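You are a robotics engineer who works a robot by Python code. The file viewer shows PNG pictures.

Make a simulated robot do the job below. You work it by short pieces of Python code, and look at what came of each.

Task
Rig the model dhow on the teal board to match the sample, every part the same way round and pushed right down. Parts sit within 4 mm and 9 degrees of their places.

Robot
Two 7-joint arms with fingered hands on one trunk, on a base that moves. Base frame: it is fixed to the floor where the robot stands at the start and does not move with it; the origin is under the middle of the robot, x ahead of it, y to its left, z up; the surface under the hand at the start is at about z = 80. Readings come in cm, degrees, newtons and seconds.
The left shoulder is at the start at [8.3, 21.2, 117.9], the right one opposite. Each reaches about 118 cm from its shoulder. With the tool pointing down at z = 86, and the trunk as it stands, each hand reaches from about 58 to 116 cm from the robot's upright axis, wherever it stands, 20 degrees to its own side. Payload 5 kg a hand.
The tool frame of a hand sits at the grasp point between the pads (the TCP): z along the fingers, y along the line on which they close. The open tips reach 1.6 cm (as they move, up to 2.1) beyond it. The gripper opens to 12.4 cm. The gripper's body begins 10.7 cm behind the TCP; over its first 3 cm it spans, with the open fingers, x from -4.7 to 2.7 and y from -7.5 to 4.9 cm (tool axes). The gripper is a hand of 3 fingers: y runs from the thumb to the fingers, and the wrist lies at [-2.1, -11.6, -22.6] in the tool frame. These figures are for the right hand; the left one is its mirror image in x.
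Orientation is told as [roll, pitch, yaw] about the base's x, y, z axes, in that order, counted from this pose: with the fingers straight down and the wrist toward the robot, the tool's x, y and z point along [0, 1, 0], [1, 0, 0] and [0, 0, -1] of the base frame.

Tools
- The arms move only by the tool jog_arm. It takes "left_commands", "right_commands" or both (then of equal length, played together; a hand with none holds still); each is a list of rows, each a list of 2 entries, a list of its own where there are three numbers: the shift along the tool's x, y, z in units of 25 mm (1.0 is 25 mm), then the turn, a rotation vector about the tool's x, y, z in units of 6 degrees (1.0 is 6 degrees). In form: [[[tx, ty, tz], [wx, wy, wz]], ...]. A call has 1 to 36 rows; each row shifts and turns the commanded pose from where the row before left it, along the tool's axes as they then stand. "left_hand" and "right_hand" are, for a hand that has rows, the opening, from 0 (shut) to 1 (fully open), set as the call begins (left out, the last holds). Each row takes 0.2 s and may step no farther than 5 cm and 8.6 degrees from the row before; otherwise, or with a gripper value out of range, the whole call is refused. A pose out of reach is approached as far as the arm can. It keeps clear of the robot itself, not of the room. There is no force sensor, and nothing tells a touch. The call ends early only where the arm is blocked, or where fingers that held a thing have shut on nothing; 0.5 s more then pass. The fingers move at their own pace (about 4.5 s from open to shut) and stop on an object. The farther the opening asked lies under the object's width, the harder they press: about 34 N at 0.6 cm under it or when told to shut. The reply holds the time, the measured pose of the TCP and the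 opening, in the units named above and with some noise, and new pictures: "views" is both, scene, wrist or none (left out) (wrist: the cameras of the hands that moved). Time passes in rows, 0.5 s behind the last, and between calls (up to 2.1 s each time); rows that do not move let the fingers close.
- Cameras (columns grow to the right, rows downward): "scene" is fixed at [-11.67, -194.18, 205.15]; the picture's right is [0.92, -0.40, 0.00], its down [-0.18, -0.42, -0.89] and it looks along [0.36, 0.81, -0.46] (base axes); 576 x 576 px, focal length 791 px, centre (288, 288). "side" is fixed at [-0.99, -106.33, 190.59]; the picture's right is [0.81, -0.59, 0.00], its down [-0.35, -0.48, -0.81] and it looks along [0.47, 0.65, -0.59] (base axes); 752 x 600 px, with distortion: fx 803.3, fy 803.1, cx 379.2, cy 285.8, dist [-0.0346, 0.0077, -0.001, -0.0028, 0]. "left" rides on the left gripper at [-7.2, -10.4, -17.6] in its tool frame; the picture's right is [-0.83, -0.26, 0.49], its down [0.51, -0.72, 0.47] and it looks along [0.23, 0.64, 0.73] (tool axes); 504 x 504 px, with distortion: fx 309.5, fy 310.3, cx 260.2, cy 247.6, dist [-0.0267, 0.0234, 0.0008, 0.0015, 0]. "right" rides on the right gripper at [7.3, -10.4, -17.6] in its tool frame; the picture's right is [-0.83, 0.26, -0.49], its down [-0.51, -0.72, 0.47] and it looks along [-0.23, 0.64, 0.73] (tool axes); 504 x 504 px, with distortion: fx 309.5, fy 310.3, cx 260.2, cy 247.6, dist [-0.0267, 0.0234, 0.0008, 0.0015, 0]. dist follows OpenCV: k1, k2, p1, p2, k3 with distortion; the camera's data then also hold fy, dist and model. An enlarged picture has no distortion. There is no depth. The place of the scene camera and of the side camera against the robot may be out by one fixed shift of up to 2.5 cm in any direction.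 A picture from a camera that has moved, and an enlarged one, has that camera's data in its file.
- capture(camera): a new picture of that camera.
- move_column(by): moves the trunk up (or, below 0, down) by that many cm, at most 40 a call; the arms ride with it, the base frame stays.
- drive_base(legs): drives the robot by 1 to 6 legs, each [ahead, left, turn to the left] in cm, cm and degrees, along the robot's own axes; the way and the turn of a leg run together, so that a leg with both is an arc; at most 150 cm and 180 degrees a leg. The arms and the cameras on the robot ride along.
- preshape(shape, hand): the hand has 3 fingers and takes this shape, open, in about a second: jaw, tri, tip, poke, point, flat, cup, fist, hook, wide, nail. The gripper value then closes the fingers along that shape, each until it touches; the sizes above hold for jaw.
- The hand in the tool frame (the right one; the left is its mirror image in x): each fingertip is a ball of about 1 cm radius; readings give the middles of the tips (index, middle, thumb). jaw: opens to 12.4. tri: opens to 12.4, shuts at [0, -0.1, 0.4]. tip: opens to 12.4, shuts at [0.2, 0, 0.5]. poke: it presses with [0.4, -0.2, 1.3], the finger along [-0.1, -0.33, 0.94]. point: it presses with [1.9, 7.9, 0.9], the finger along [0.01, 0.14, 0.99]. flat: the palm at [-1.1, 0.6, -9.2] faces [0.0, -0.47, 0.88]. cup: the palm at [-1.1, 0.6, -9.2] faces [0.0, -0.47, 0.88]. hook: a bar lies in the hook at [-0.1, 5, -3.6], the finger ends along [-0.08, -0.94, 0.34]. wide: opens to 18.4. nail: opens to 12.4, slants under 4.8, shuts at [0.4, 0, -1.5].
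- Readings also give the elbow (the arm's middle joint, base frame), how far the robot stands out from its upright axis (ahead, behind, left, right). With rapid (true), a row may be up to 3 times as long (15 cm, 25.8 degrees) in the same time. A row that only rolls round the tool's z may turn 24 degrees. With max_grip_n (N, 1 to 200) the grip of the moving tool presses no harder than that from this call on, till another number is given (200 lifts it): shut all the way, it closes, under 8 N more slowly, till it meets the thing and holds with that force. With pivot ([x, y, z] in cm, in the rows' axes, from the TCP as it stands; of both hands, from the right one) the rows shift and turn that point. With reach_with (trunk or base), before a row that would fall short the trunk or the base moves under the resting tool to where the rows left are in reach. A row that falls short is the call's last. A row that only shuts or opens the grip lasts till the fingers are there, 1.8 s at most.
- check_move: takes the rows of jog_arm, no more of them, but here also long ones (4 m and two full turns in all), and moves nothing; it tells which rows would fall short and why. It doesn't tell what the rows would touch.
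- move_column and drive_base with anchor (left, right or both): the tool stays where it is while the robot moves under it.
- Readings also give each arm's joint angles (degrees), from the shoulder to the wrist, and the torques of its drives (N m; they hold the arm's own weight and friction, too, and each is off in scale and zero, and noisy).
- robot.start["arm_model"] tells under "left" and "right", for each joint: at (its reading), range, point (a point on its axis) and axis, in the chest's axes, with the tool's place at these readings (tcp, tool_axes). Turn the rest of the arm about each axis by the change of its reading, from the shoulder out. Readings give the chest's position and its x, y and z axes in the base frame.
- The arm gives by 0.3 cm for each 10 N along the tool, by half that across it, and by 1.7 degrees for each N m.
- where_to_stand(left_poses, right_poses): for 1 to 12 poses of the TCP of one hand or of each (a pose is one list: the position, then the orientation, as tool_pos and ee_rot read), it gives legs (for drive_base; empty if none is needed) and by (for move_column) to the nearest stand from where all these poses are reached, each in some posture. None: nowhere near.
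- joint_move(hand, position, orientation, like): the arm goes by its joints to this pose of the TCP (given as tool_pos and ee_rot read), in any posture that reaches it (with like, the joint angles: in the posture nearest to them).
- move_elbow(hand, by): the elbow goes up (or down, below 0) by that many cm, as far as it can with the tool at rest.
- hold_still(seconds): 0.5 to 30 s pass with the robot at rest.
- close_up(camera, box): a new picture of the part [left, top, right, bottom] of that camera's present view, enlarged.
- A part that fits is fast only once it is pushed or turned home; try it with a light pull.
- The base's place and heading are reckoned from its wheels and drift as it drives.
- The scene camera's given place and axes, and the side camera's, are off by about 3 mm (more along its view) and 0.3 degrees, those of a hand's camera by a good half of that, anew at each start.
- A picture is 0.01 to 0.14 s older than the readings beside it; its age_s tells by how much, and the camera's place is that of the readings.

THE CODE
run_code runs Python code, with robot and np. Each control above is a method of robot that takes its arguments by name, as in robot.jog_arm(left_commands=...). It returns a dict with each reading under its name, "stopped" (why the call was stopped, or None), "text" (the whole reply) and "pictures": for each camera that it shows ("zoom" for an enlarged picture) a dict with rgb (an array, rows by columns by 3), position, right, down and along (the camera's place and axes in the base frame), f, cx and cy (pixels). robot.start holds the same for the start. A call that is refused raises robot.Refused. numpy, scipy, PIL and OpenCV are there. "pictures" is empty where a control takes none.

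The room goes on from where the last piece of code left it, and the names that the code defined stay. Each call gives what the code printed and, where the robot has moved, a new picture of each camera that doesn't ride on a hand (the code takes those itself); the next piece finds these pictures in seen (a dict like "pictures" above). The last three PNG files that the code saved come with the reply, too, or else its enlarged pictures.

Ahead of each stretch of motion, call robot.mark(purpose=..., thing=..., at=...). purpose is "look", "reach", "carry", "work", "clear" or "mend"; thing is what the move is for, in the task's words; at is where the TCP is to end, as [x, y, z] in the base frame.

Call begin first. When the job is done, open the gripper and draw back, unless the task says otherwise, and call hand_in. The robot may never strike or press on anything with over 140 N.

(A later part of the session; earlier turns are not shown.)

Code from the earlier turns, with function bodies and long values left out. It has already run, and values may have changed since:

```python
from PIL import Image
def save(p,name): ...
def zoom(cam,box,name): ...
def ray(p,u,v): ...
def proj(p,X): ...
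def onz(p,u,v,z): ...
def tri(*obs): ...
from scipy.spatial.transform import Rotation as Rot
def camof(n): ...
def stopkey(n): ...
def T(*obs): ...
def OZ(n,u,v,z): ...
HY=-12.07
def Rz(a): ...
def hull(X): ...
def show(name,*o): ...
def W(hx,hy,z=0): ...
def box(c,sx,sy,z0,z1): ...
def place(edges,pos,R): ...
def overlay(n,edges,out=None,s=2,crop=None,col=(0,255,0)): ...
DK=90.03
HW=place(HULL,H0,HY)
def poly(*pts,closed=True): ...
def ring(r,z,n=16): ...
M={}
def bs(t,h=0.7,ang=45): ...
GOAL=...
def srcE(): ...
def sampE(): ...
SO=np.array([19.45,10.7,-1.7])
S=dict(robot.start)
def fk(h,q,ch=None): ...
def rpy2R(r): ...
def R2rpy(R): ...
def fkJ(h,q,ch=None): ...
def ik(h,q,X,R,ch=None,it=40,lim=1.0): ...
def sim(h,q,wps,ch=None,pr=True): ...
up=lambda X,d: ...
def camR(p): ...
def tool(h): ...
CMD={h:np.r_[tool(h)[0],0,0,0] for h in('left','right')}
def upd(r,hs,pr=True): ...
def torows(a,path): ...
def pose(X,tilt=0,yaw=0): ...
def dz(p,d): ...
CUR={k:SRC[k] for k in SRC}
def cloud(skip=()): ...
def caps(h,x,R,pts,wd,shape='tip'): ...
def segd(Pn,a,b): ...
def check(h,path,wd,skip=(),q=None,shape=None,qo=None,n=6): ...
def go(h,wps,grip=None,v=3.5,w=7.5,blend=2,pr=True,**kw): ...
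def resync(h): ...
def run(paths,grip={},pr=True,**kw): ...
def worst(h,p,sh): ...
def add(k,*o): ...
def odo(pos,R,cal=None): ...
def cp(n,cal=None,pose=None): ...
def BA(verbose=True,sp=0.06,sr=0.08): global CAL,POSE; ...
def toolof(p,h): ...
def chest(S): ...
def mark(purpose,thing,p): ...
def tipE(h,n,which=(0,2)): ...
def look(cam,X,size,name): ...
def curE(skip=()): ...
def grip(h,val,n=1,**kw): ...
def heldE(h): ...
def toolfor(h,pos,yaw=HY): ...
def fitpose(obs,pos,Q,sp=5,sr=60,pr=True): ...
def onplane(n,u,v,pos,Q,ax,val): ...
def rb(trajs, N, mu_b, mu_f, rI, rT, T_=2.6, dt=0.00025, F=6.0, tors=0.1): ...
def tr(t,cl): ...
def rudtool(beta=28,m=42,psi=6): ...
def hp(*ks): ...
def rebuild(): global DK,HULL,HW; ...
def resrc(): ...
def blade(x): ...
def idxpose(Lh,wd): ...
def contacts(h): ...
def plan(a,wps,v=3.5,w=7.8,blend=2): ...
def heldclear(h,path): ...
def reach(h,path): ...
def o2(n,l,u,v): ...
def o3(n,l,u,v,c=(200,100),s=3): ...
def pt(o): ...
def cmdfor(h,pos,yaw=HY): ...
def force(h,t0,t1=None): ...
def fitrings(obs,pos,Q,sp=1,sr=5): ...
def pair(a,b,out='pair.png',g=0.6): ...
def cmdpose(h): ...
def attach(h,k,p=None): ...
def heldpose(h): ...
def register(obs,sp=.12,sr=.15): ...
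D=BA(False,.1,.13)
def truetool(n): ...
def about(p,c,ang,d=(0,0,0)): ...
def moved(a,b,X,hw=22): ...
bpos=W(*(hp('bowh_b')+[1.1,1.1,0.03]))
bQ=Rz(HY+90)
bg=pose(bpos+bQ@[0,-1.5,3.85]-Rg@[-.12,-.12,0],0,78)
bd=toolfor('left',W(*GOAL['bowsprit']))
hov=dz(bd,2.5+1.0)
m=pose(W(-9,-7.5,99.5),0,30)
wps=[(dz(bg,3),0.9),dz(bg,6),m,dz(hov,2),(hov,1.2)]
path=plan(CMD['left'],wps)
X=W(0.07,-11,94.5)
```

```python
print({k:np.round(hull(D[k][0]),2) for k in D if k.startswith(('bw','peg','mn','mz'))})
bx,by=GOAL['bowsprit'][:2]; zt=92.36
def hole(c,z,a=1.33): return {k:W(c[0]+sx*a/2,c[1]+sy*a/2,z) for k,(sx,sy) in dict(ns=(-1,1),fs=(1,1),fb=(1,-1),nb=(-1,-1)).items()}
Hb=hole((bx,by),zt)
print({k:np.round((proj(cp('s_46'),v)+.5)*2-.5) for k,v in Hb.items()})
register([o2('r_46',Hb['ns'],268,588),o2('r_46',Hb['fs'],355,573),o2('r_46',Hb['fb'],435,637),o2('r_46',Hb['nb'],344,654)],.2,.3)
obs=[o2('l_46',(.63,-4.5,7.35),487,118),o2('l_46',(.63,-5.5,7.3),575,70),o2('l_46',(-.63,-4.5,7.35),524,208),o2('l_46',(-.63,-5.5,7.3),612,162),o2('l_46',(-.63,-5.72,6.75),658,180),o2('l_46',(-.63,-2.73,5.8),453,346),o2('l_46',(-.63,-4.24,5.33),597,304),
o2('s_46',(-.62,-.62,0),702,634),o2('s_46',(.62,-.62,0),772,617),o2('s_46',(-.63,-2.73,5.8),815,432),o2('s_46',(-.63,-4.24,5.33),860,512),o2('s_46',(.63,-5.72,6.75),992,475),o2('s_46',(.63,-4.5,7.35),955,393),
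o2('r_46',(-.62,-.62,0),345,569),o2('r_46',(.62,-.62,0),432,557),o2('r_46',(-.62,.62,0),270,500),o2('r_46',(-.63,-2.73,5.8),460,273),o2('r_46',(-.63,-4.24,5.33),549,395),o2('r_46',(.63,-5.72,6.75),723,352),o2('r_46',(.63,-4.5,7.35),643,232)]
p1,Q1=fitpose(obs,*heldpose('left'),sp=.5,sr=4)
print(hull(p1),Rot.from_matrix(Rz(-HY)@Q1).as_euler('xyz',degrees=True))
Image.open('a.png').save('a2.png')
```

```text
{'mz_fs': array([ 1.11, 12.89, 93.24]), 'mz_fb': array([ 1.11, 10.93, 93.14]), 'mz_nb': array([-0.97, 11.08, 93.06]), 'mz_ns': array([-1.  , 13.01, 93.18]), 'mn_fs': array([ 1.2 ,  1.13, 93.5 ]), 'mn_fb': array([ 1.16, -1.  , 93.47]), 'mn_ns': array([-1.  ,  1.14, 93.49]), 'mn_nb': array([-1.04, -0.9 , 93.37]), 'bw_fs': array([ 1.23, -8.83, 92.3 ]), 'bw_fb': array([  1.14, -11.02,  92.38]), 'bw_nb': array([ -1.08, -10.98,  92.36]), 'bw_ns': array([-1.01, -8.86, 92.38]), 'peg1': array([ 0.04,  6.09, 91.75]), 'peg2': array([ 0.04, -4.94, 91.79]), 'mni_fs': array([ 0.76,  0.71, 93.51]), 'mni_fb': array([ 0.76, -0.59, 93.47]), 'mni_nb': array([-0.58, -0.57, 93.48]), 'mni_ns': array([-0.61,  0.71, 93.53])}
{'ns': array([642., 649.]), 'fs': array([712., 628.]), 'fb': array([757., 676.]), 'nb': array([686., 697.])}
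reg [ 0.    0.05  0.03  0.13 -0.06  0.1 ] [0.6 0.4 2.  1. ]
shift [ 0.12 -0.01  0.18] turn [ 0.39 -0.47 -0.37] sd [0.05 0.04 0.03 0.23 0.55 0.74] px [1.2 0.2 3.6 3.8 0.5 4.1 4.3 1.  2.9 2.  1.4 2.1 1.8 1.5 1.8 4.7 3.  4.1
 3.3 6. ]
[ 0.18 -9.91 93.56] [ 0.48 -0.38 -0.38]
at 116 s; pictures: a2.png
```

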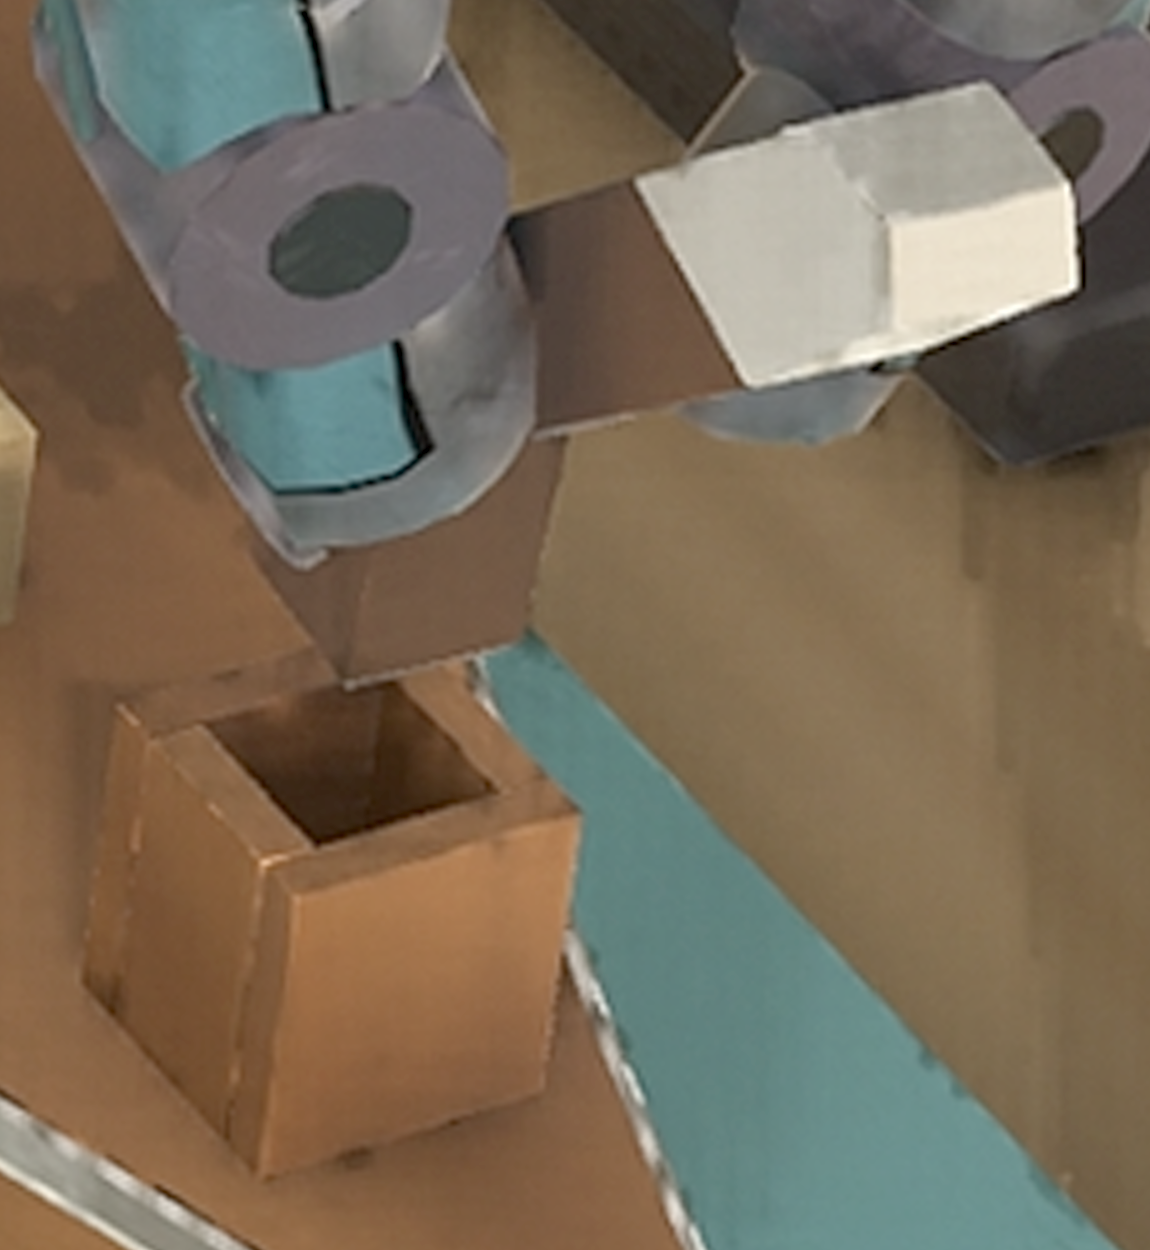

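```python
attach('left','bowsprit',(p1,Q1))
bd=CMD['left'].copy(); bd[:3]+=W(0.09,-9.92,DK)-p1; print(bd)
tq0=S['left_joint torques']
go('left',[(dz(bd,2.9),.5),(dz(bd,2.0),.25)],blend=1)
print(force('left',tq0))
X=W(0.07,-10.5,93.5)
look('right',X,10,'r_47'); look('side',X,10,'s_47'); look('left',W(0.07,-11,93),13,'l_47')
overlay('s_47',heldE('left'),s=4,crop=(250,170,550,430)); pair('l_46','l_47'); overlay('r_47',[],s=2)
```

```text
held [ 1.4  -0.    3.67] at hull [ 0.18 -9.91 93.56] tilt [ 0.48 -0.38 -0.37]
[ 90.54 -26.49  93.55   0.     0.   -12.  ]
left stopped None t 117.1 cmd [ 90.54 -26.49  95.55   0.     0.   -12.  ] 
  cam-tool [ 90.66 -26.52  95.57] [  0.04  -0.04 -11.99] read [90.51, -26.18, 95.47] [0.2, 0.1, -12.3] 
  w 1.09 tips [[-0.37, 1.22, 0.44], [1.3, -0.37, -7.15], [-0.08, -1.44, 0.26]] 
  q [130.6, 26.7, -104.5, 83.2, 70.1, -56.0, 54.1] tq [44.68, 0.65, 19.9, -5.25, -0.66, 0.97, -0.22] elbow [51.81, 12.1, 124.43] hy 18.3 chest [5.91, -27.23, 119.12]
[1.14 0.17 0.78]
at 117 s; pictures: scene, side, o_s_47.png, pair.png, o_r_47.png
```

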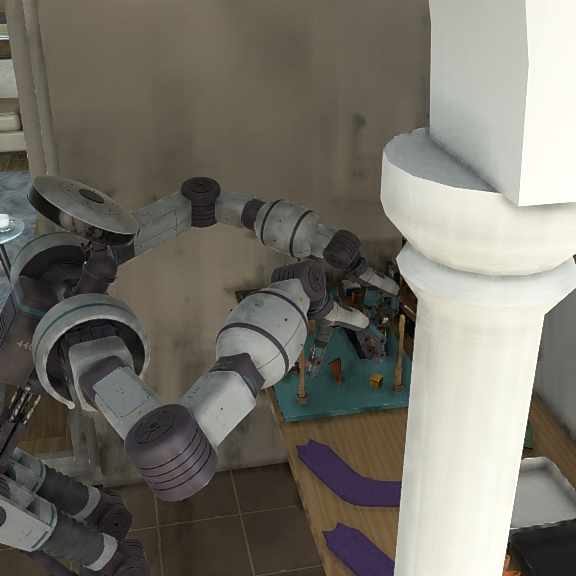

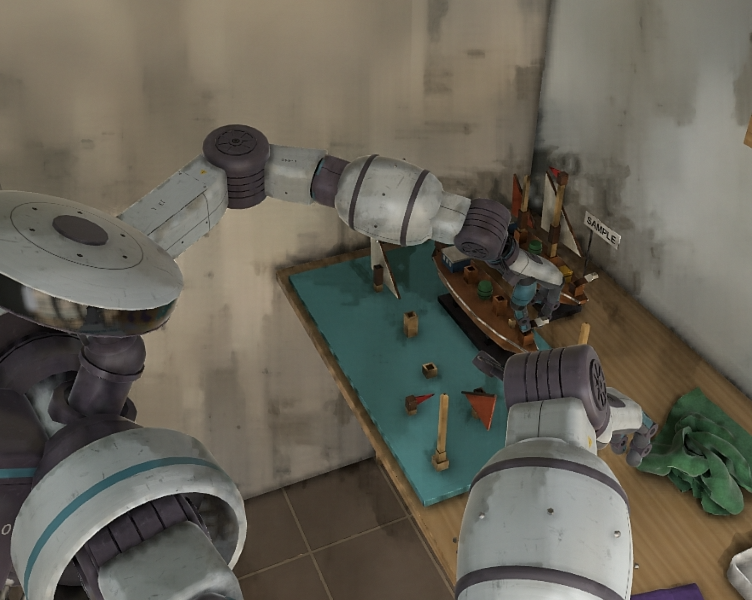

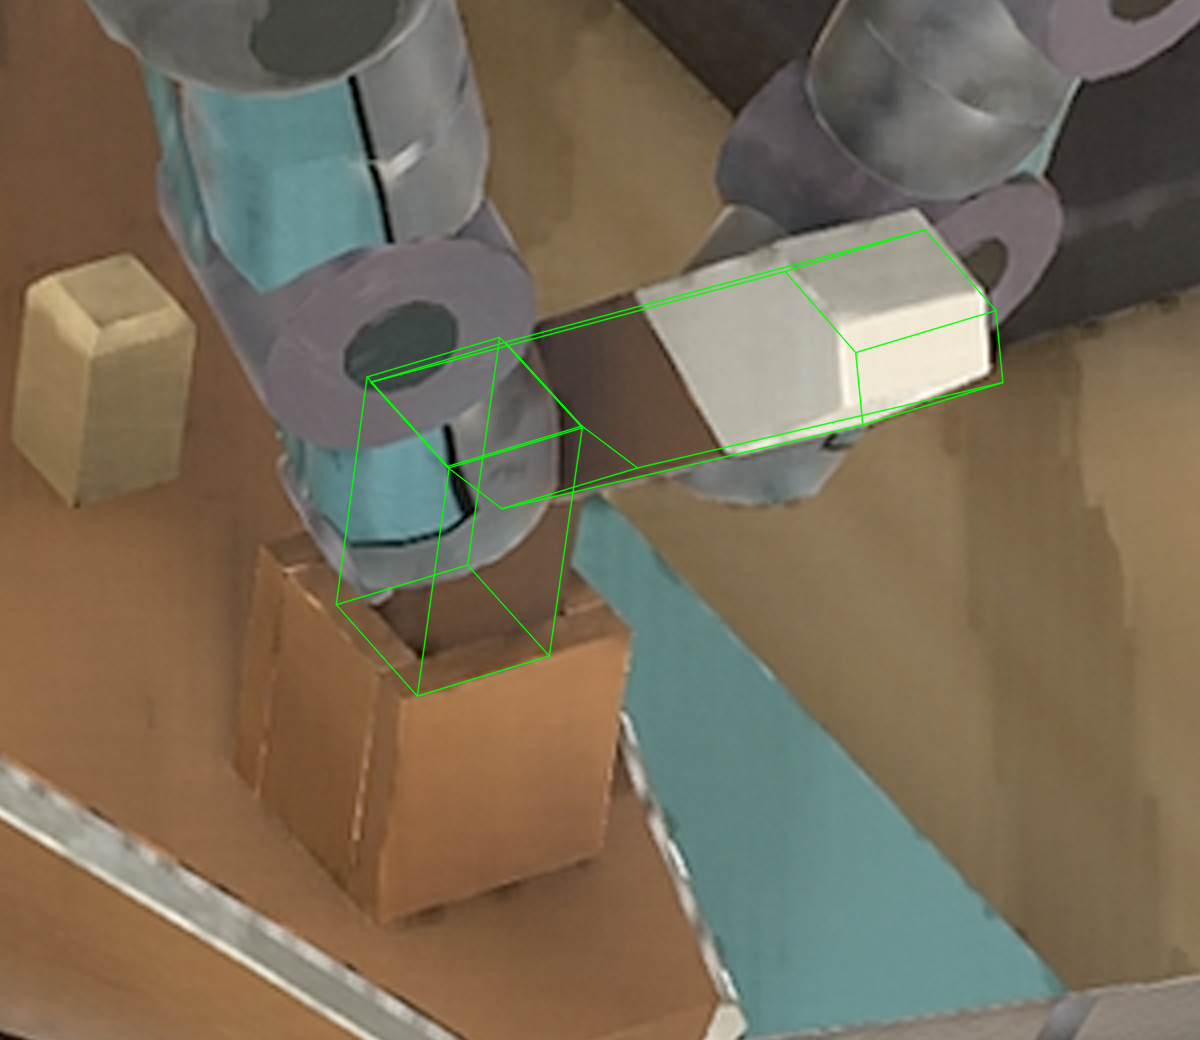

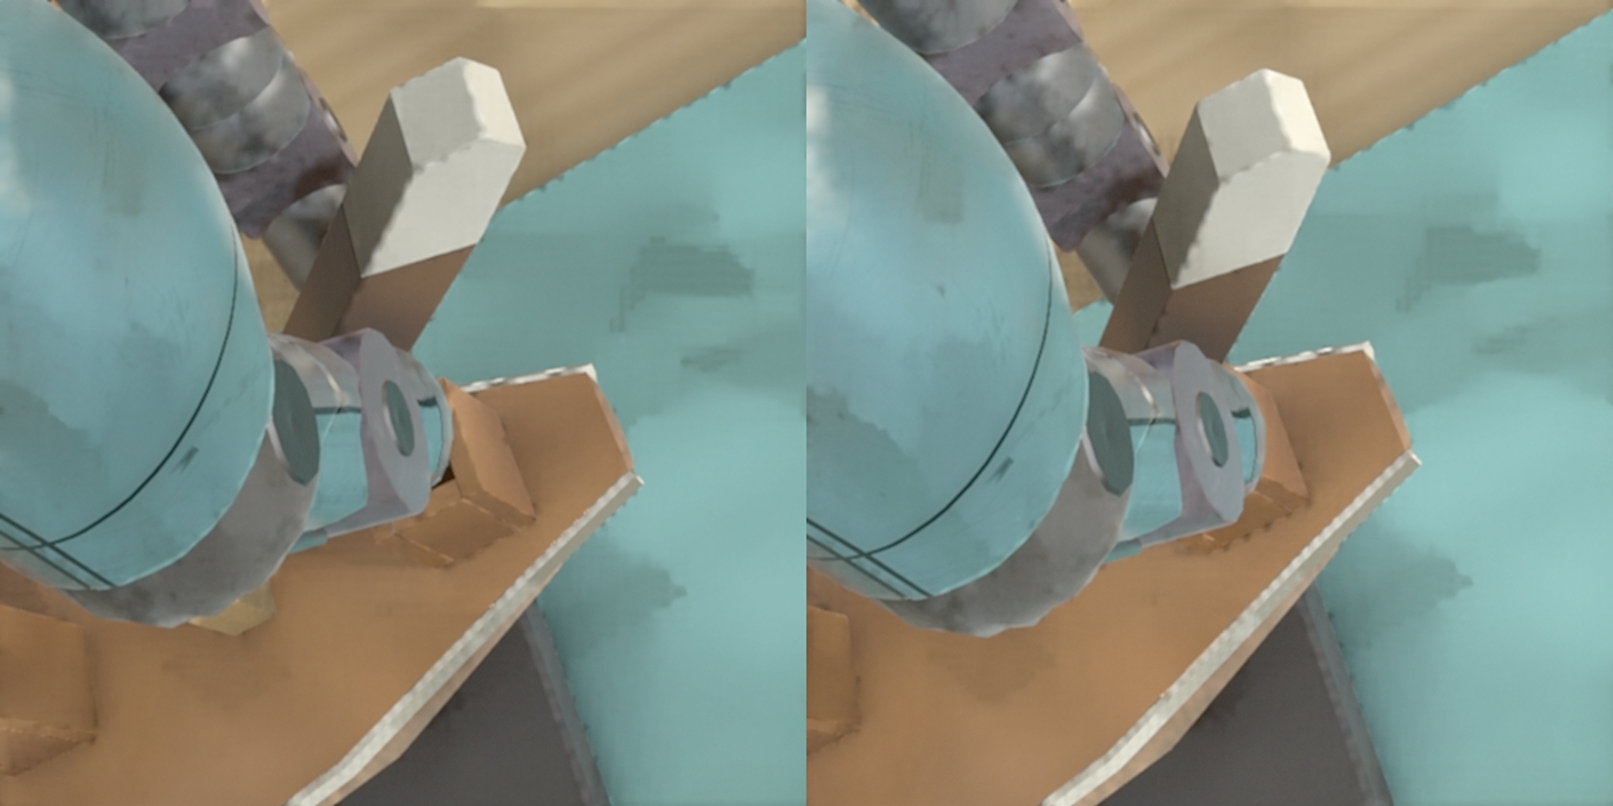

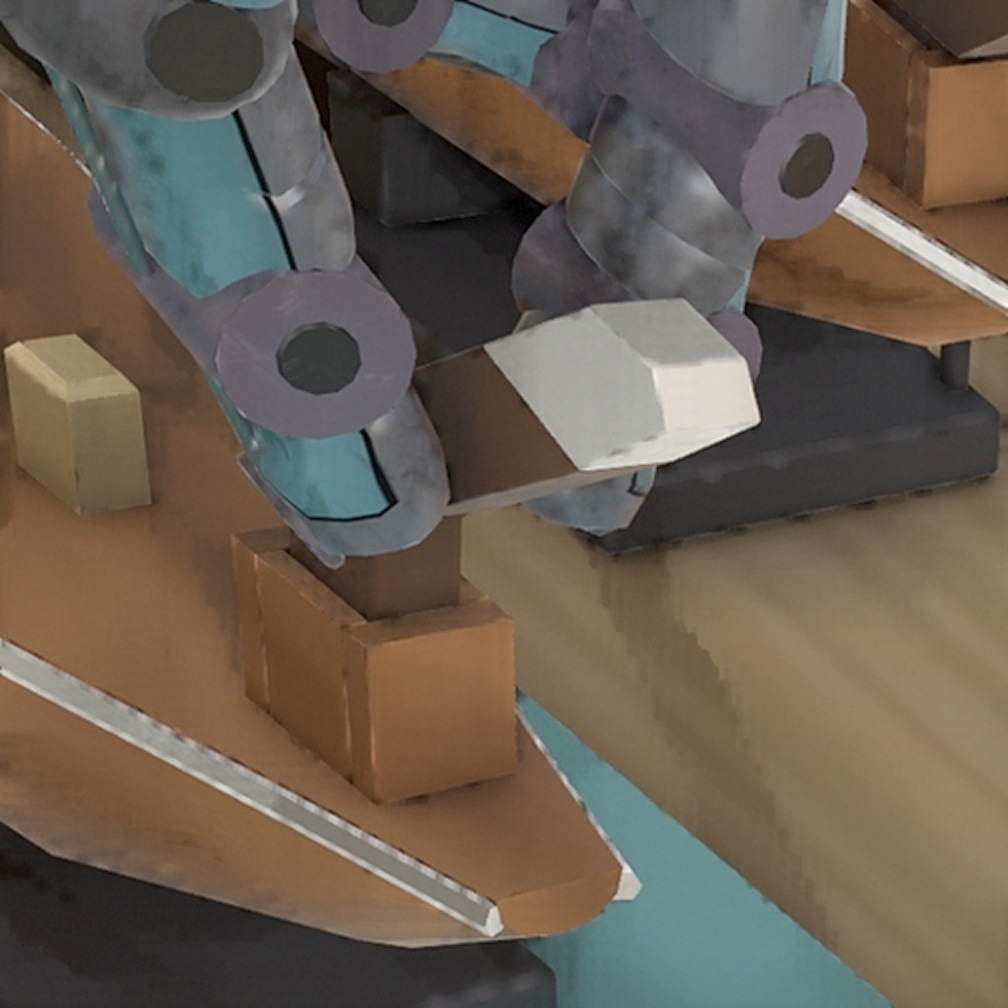

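```python
mark('work','bowsprit',bd)
tq1=S['left_joint torques']
go('left',[(dz(bd,.3),.4),(dz(bd,-.5),.2)],grip=0,blend=1,max_grip_n=16)
print(force('left',tq1))
X=W(0.07,-10.5,93)
look('right',X,10,'r_48'); look('side',X,10,'s_48'); look('left',W(0.07,-11,91),13,'l_48')
E=place(M['bowsprit'],W(*GOAL['bowsprit']),HY)
overlay('s_48',E,s=4,crop=(250,170,550,430)); pair('l_47','l_48'); overlay('r_48',[],s=2)
```

```text
left stopped None t 119.4 cmd [ 90.54 -26.49  93.05   0.     0.   -12.  ] 
  cam-tool [ 90.65 -26.58  93.7 ] [ -0.02  -0.19 -11.99] read [90.49, -26.19, 93.69] [0.2, -0.2, -12.2] 
  w 1.05 tips [[-0.37, 1.22, 0.44], [1.3, -0.37, -7.15], [-0.07, -1.36, 0.25]] 
  q [129.7, 26.5, -105.4, 83.0, 68.8, -54.6, 55.1] tq [37.01, -0.85, 12.87, -3.91, -0.07, 0.58, -0.34] elbow [51.94, 11.9, 123.74] hy 18.1 chest [5.85, -27.33, 118.99]
[-1.21  1.4  10.85]
at 119 s; pictures: scene, side, o_s_48.png, pair.png, o_r_48.png
```

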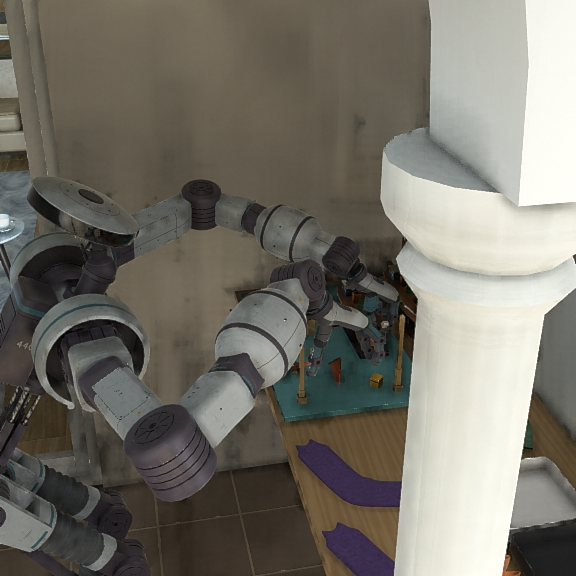

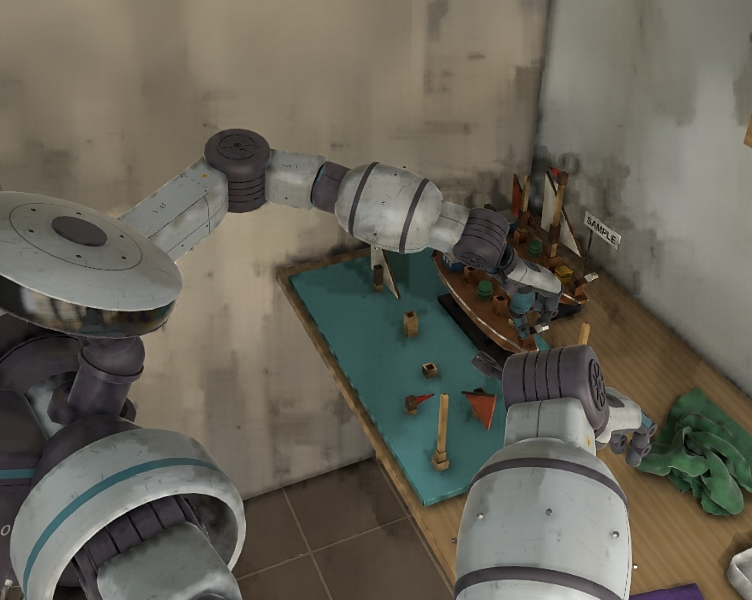

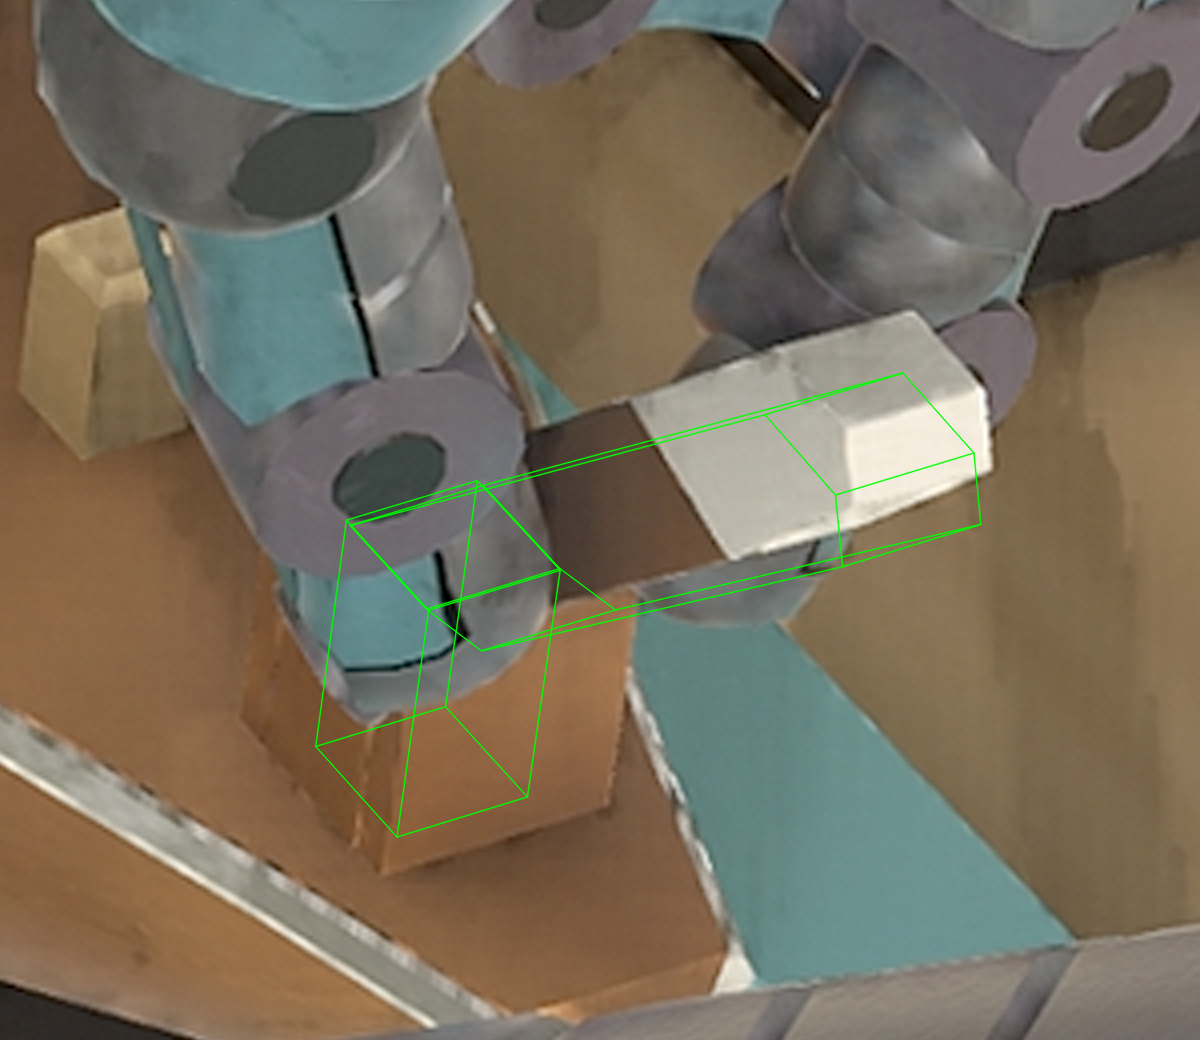

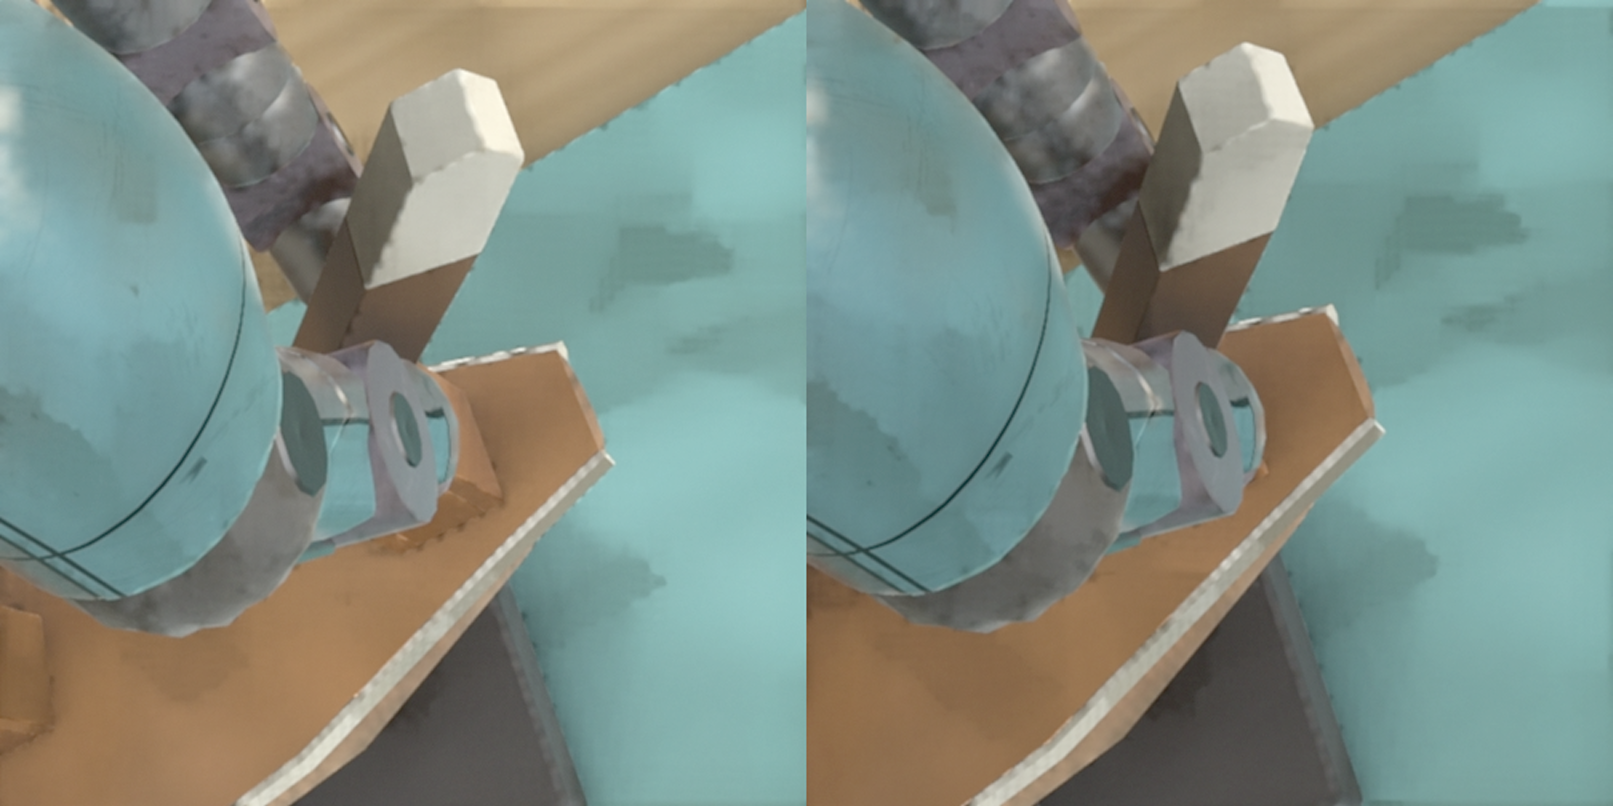

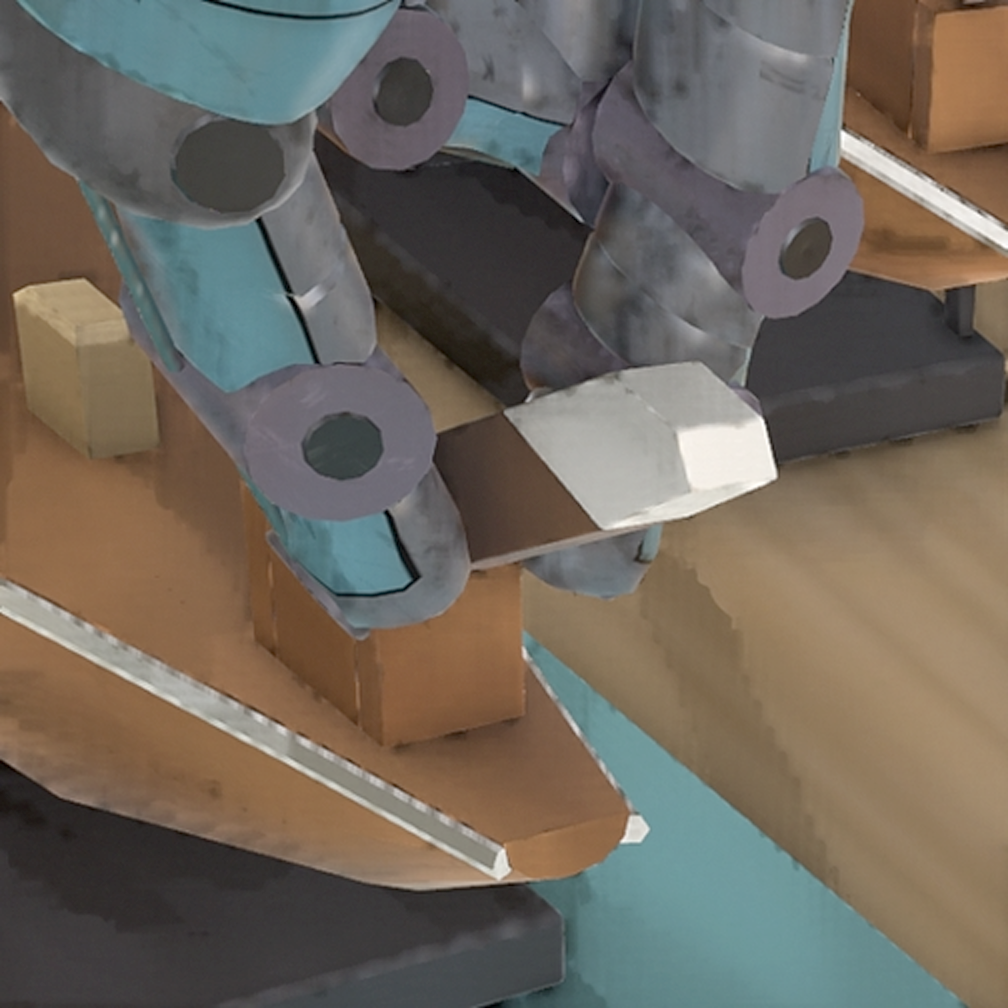

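```python
print(SO)
Xs=W(0.07+SO[0],-10.5+SO[1],93+SO[2])
look('side',Xs,10,'s_49'); look('right',Xs,10,'r_49')
Es=place(M['bowsprit'],W(*(np.array(GOAL['bowsprit'])+SO)),HY)
overlay('s_49',Es,s=4,crop=(250,170,550,430)); overlay('r_49',[],s=2)
```

```text
[19.45 10.7  -1.7 ]
at 119 s; pictures: r_49.png, o_s_49.png, o_r_49.png
```

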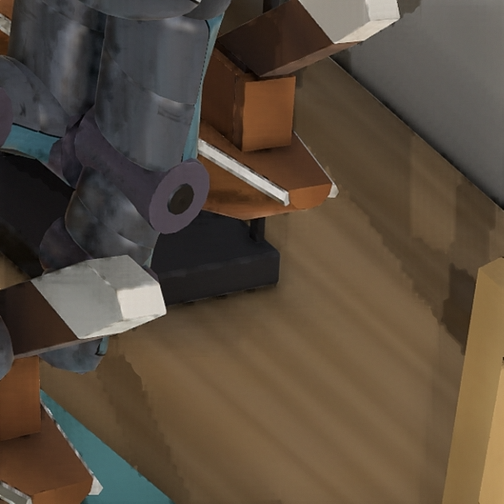

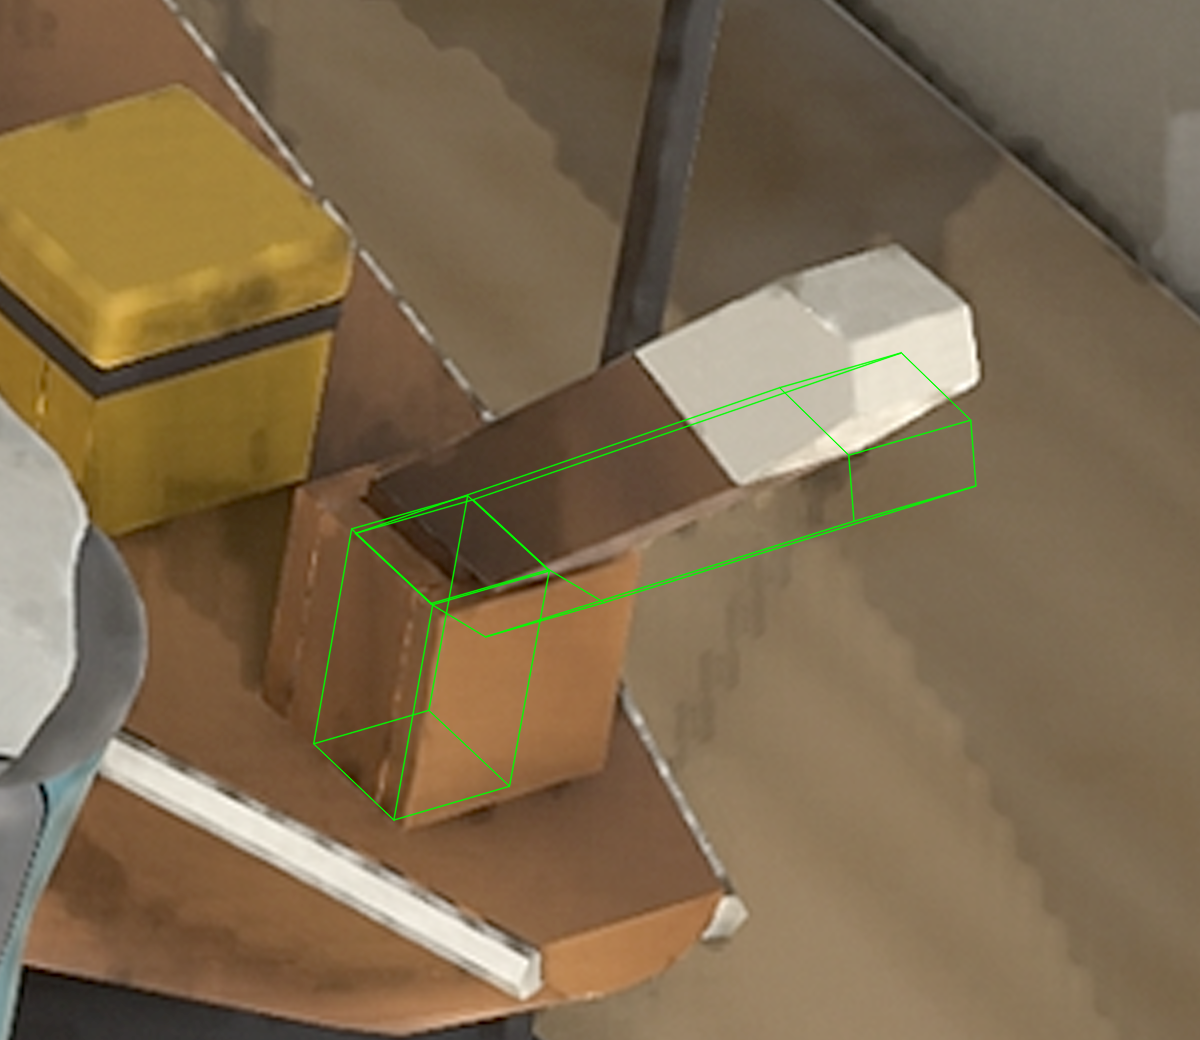

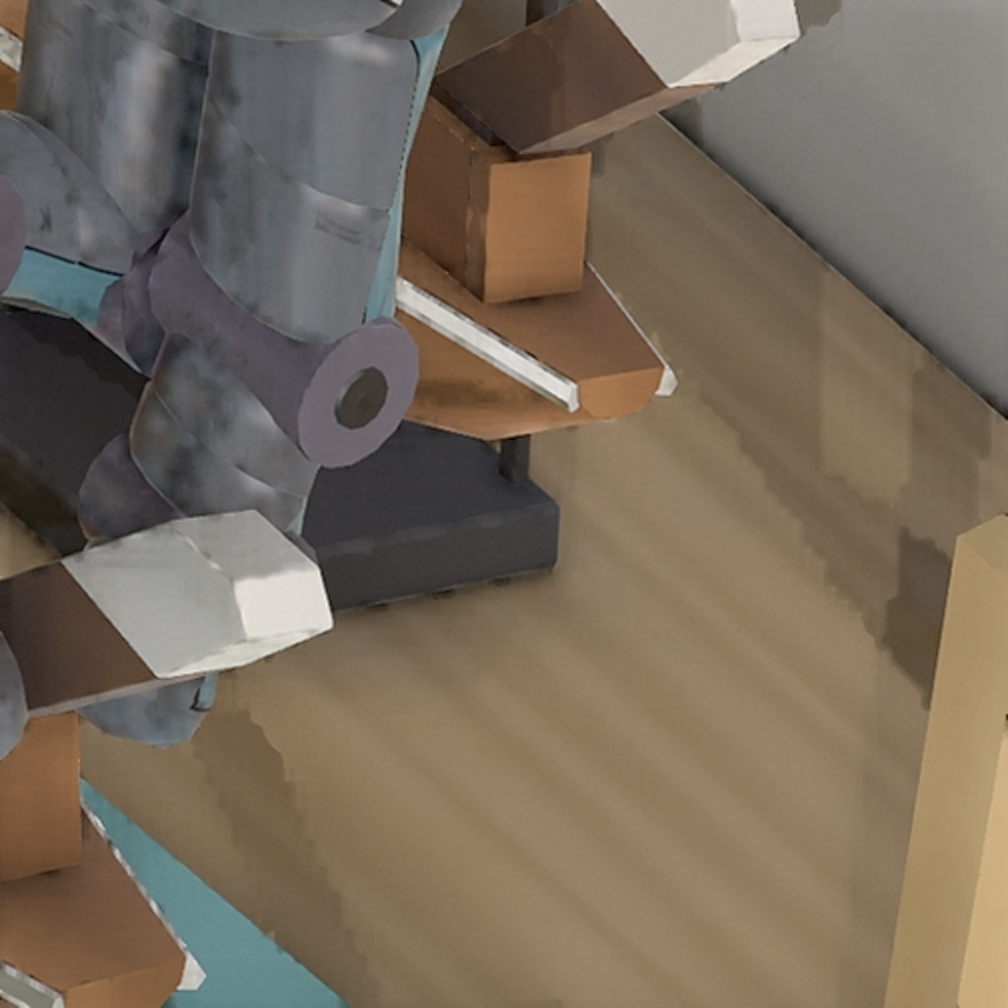

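```python
mark('clear','bowsprit',dz(bd,8))
run({'left':np.array([dz(bd,.1)]*3)},{'left':4.5/12})
X=W(0.07,-10.5,93)
look('right',X,10,'r_50'); look('side',X,10,'s_50'); look('left',W(0.07,-11,93),10,'l_50')
overlay('s_50',E,s=4,crop=(250,170,550,430)); overlay('l_50',E,s=2); overlay('r_50',[],s=2)
```

```text
left stopped None t 120.4 cmd [ 90.54 -26.49  93.65   0.     0.   -12.  ] 
  cam-tool [ 90.68 -26.65  93.68] [  0.01  -0.05 -12.03] read [90.58, -26.25, 93.63] [0.1, 0.1, -12.2] 
  w 2.13 tips [[-0.2, 2.09, 0.49], [1.31, -0.45, -6.9], [-0.01, -2.18, 0.24]] 
  q [129.7, 26.5, -105.3, 83.0, 69.0, -54.8, 54.9] tq [46.27, -0.58, 20.03, -5.1, -0.84, 1.06, 0.08] elbow [51.94, 11.9, 123.74] hy 18.1 chest [5.9, -27.2, 118.97]
at 121 s; pictures: scene, side, o_s_50.png, o_l_50.png, o_r_50.png
```

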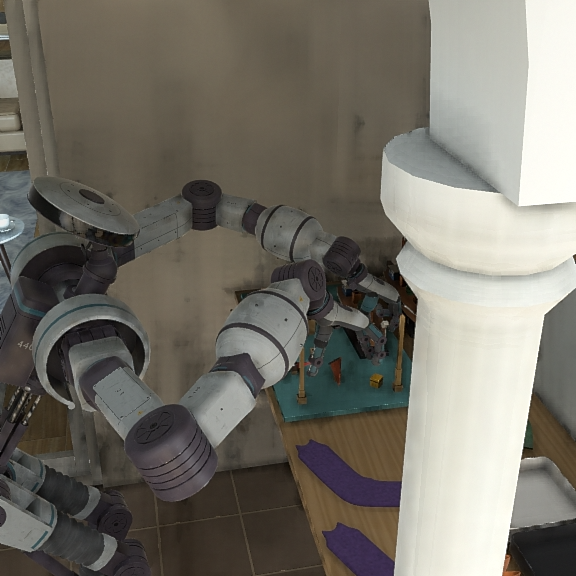

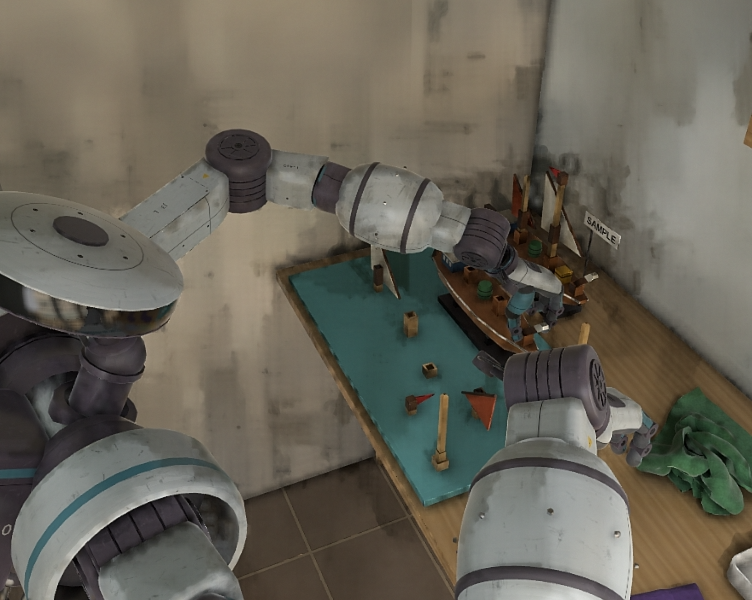

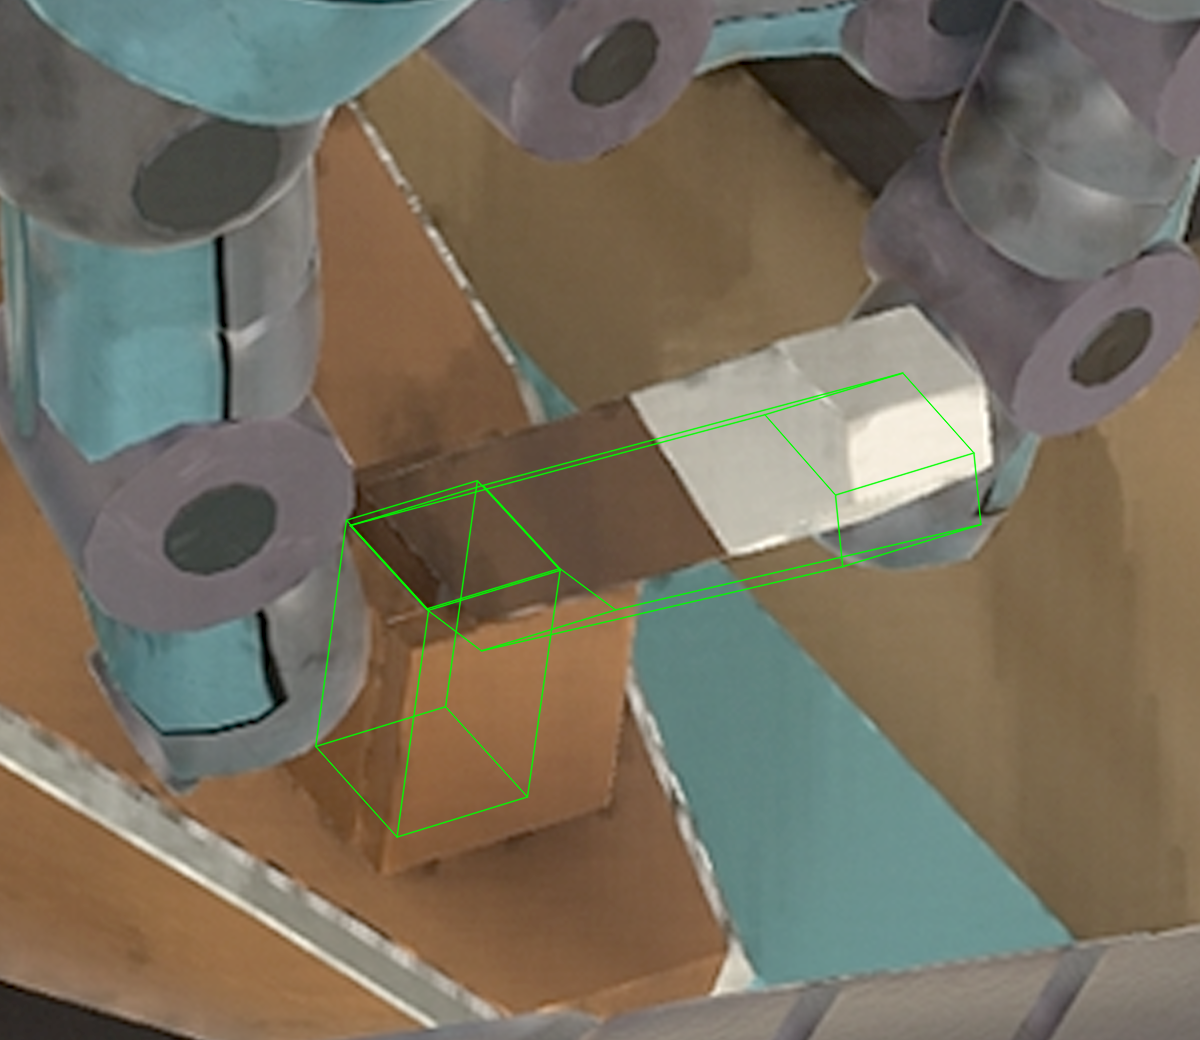

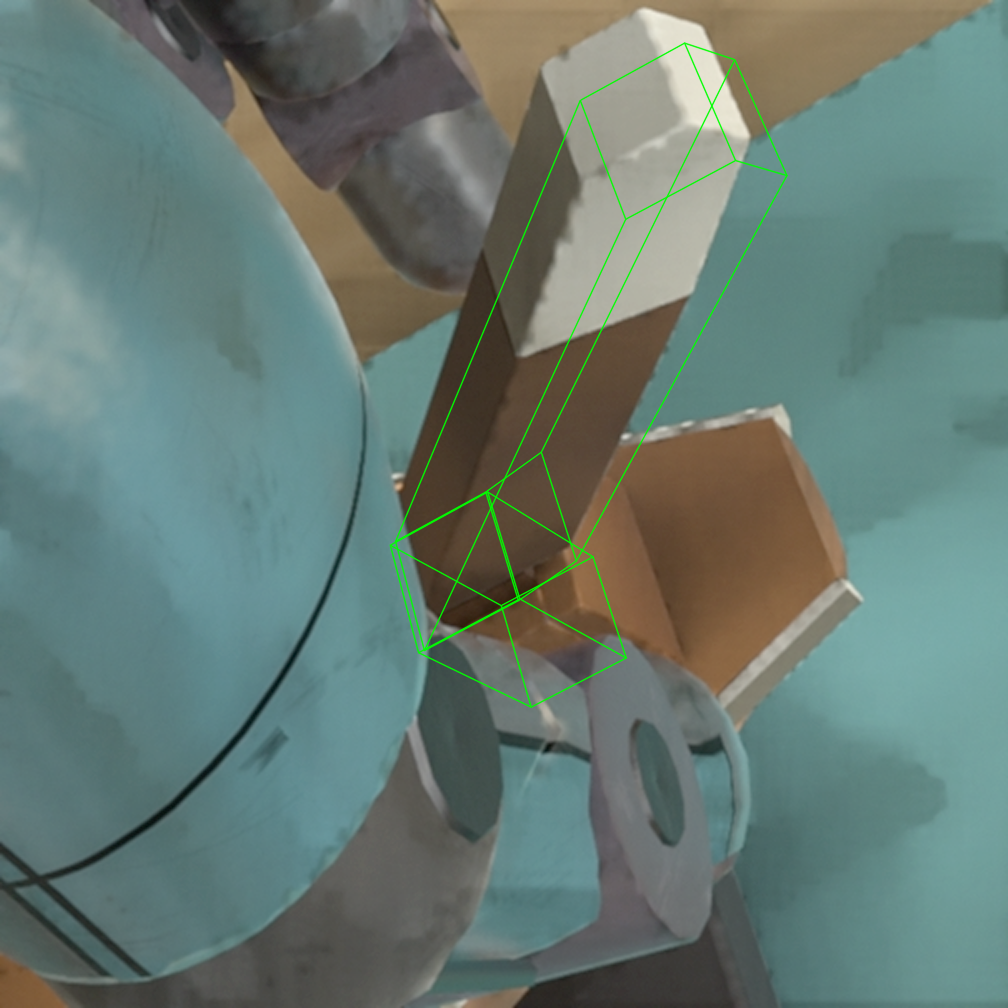

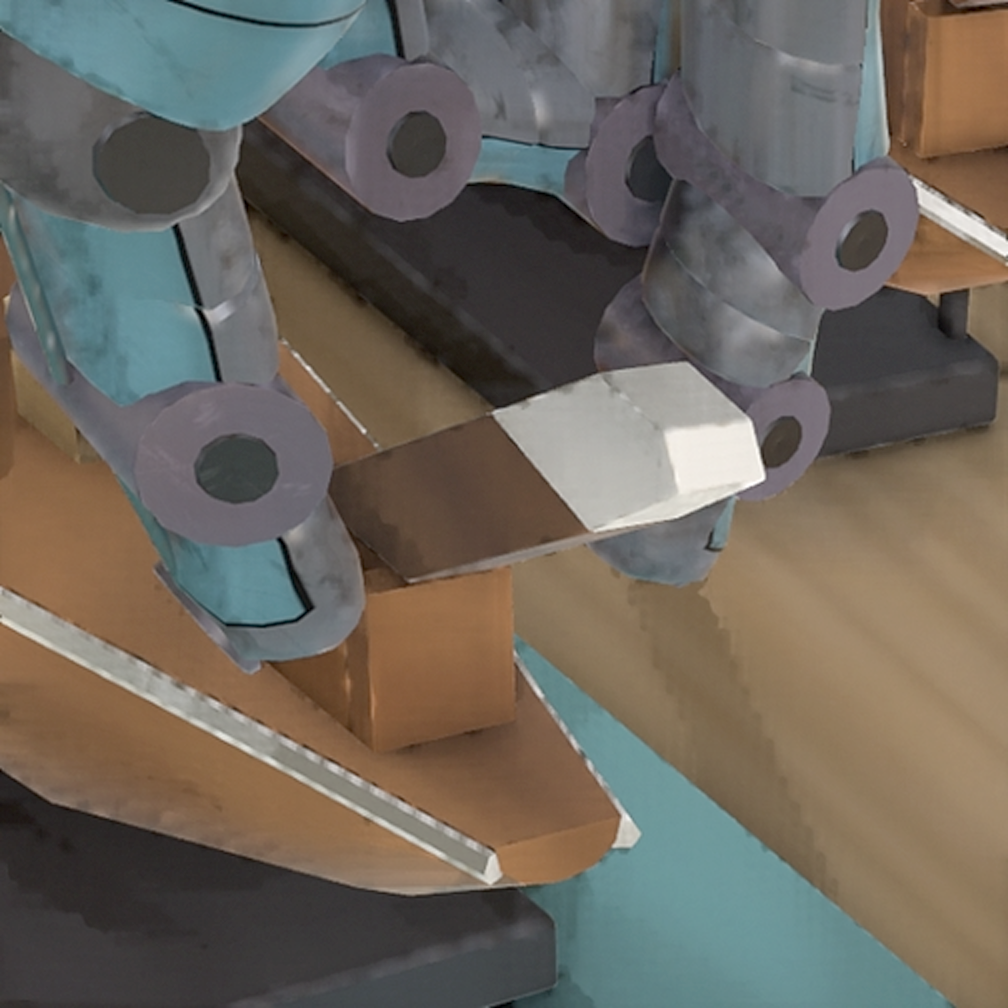

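```python
CUR['bowsprit']=(W(*GOAL['bowsprit'])+[0,0,.2],HY)
Xz=CUR['mizzen'][0]+[0,0,9]; Xm=CUR['main'][0]+[0,0,12]
look('side',Xz,18,'s_51'); look('right',Xz,20,'r_51'); look('right',Xm,26,'r_51b')
for n in('s_51','r_51','r_51b'): overlay(n,curE(),s=2)
```

```text
at 121 s; pictures: o_s_51.png, o_r_51.png, o_r_51b.png
```

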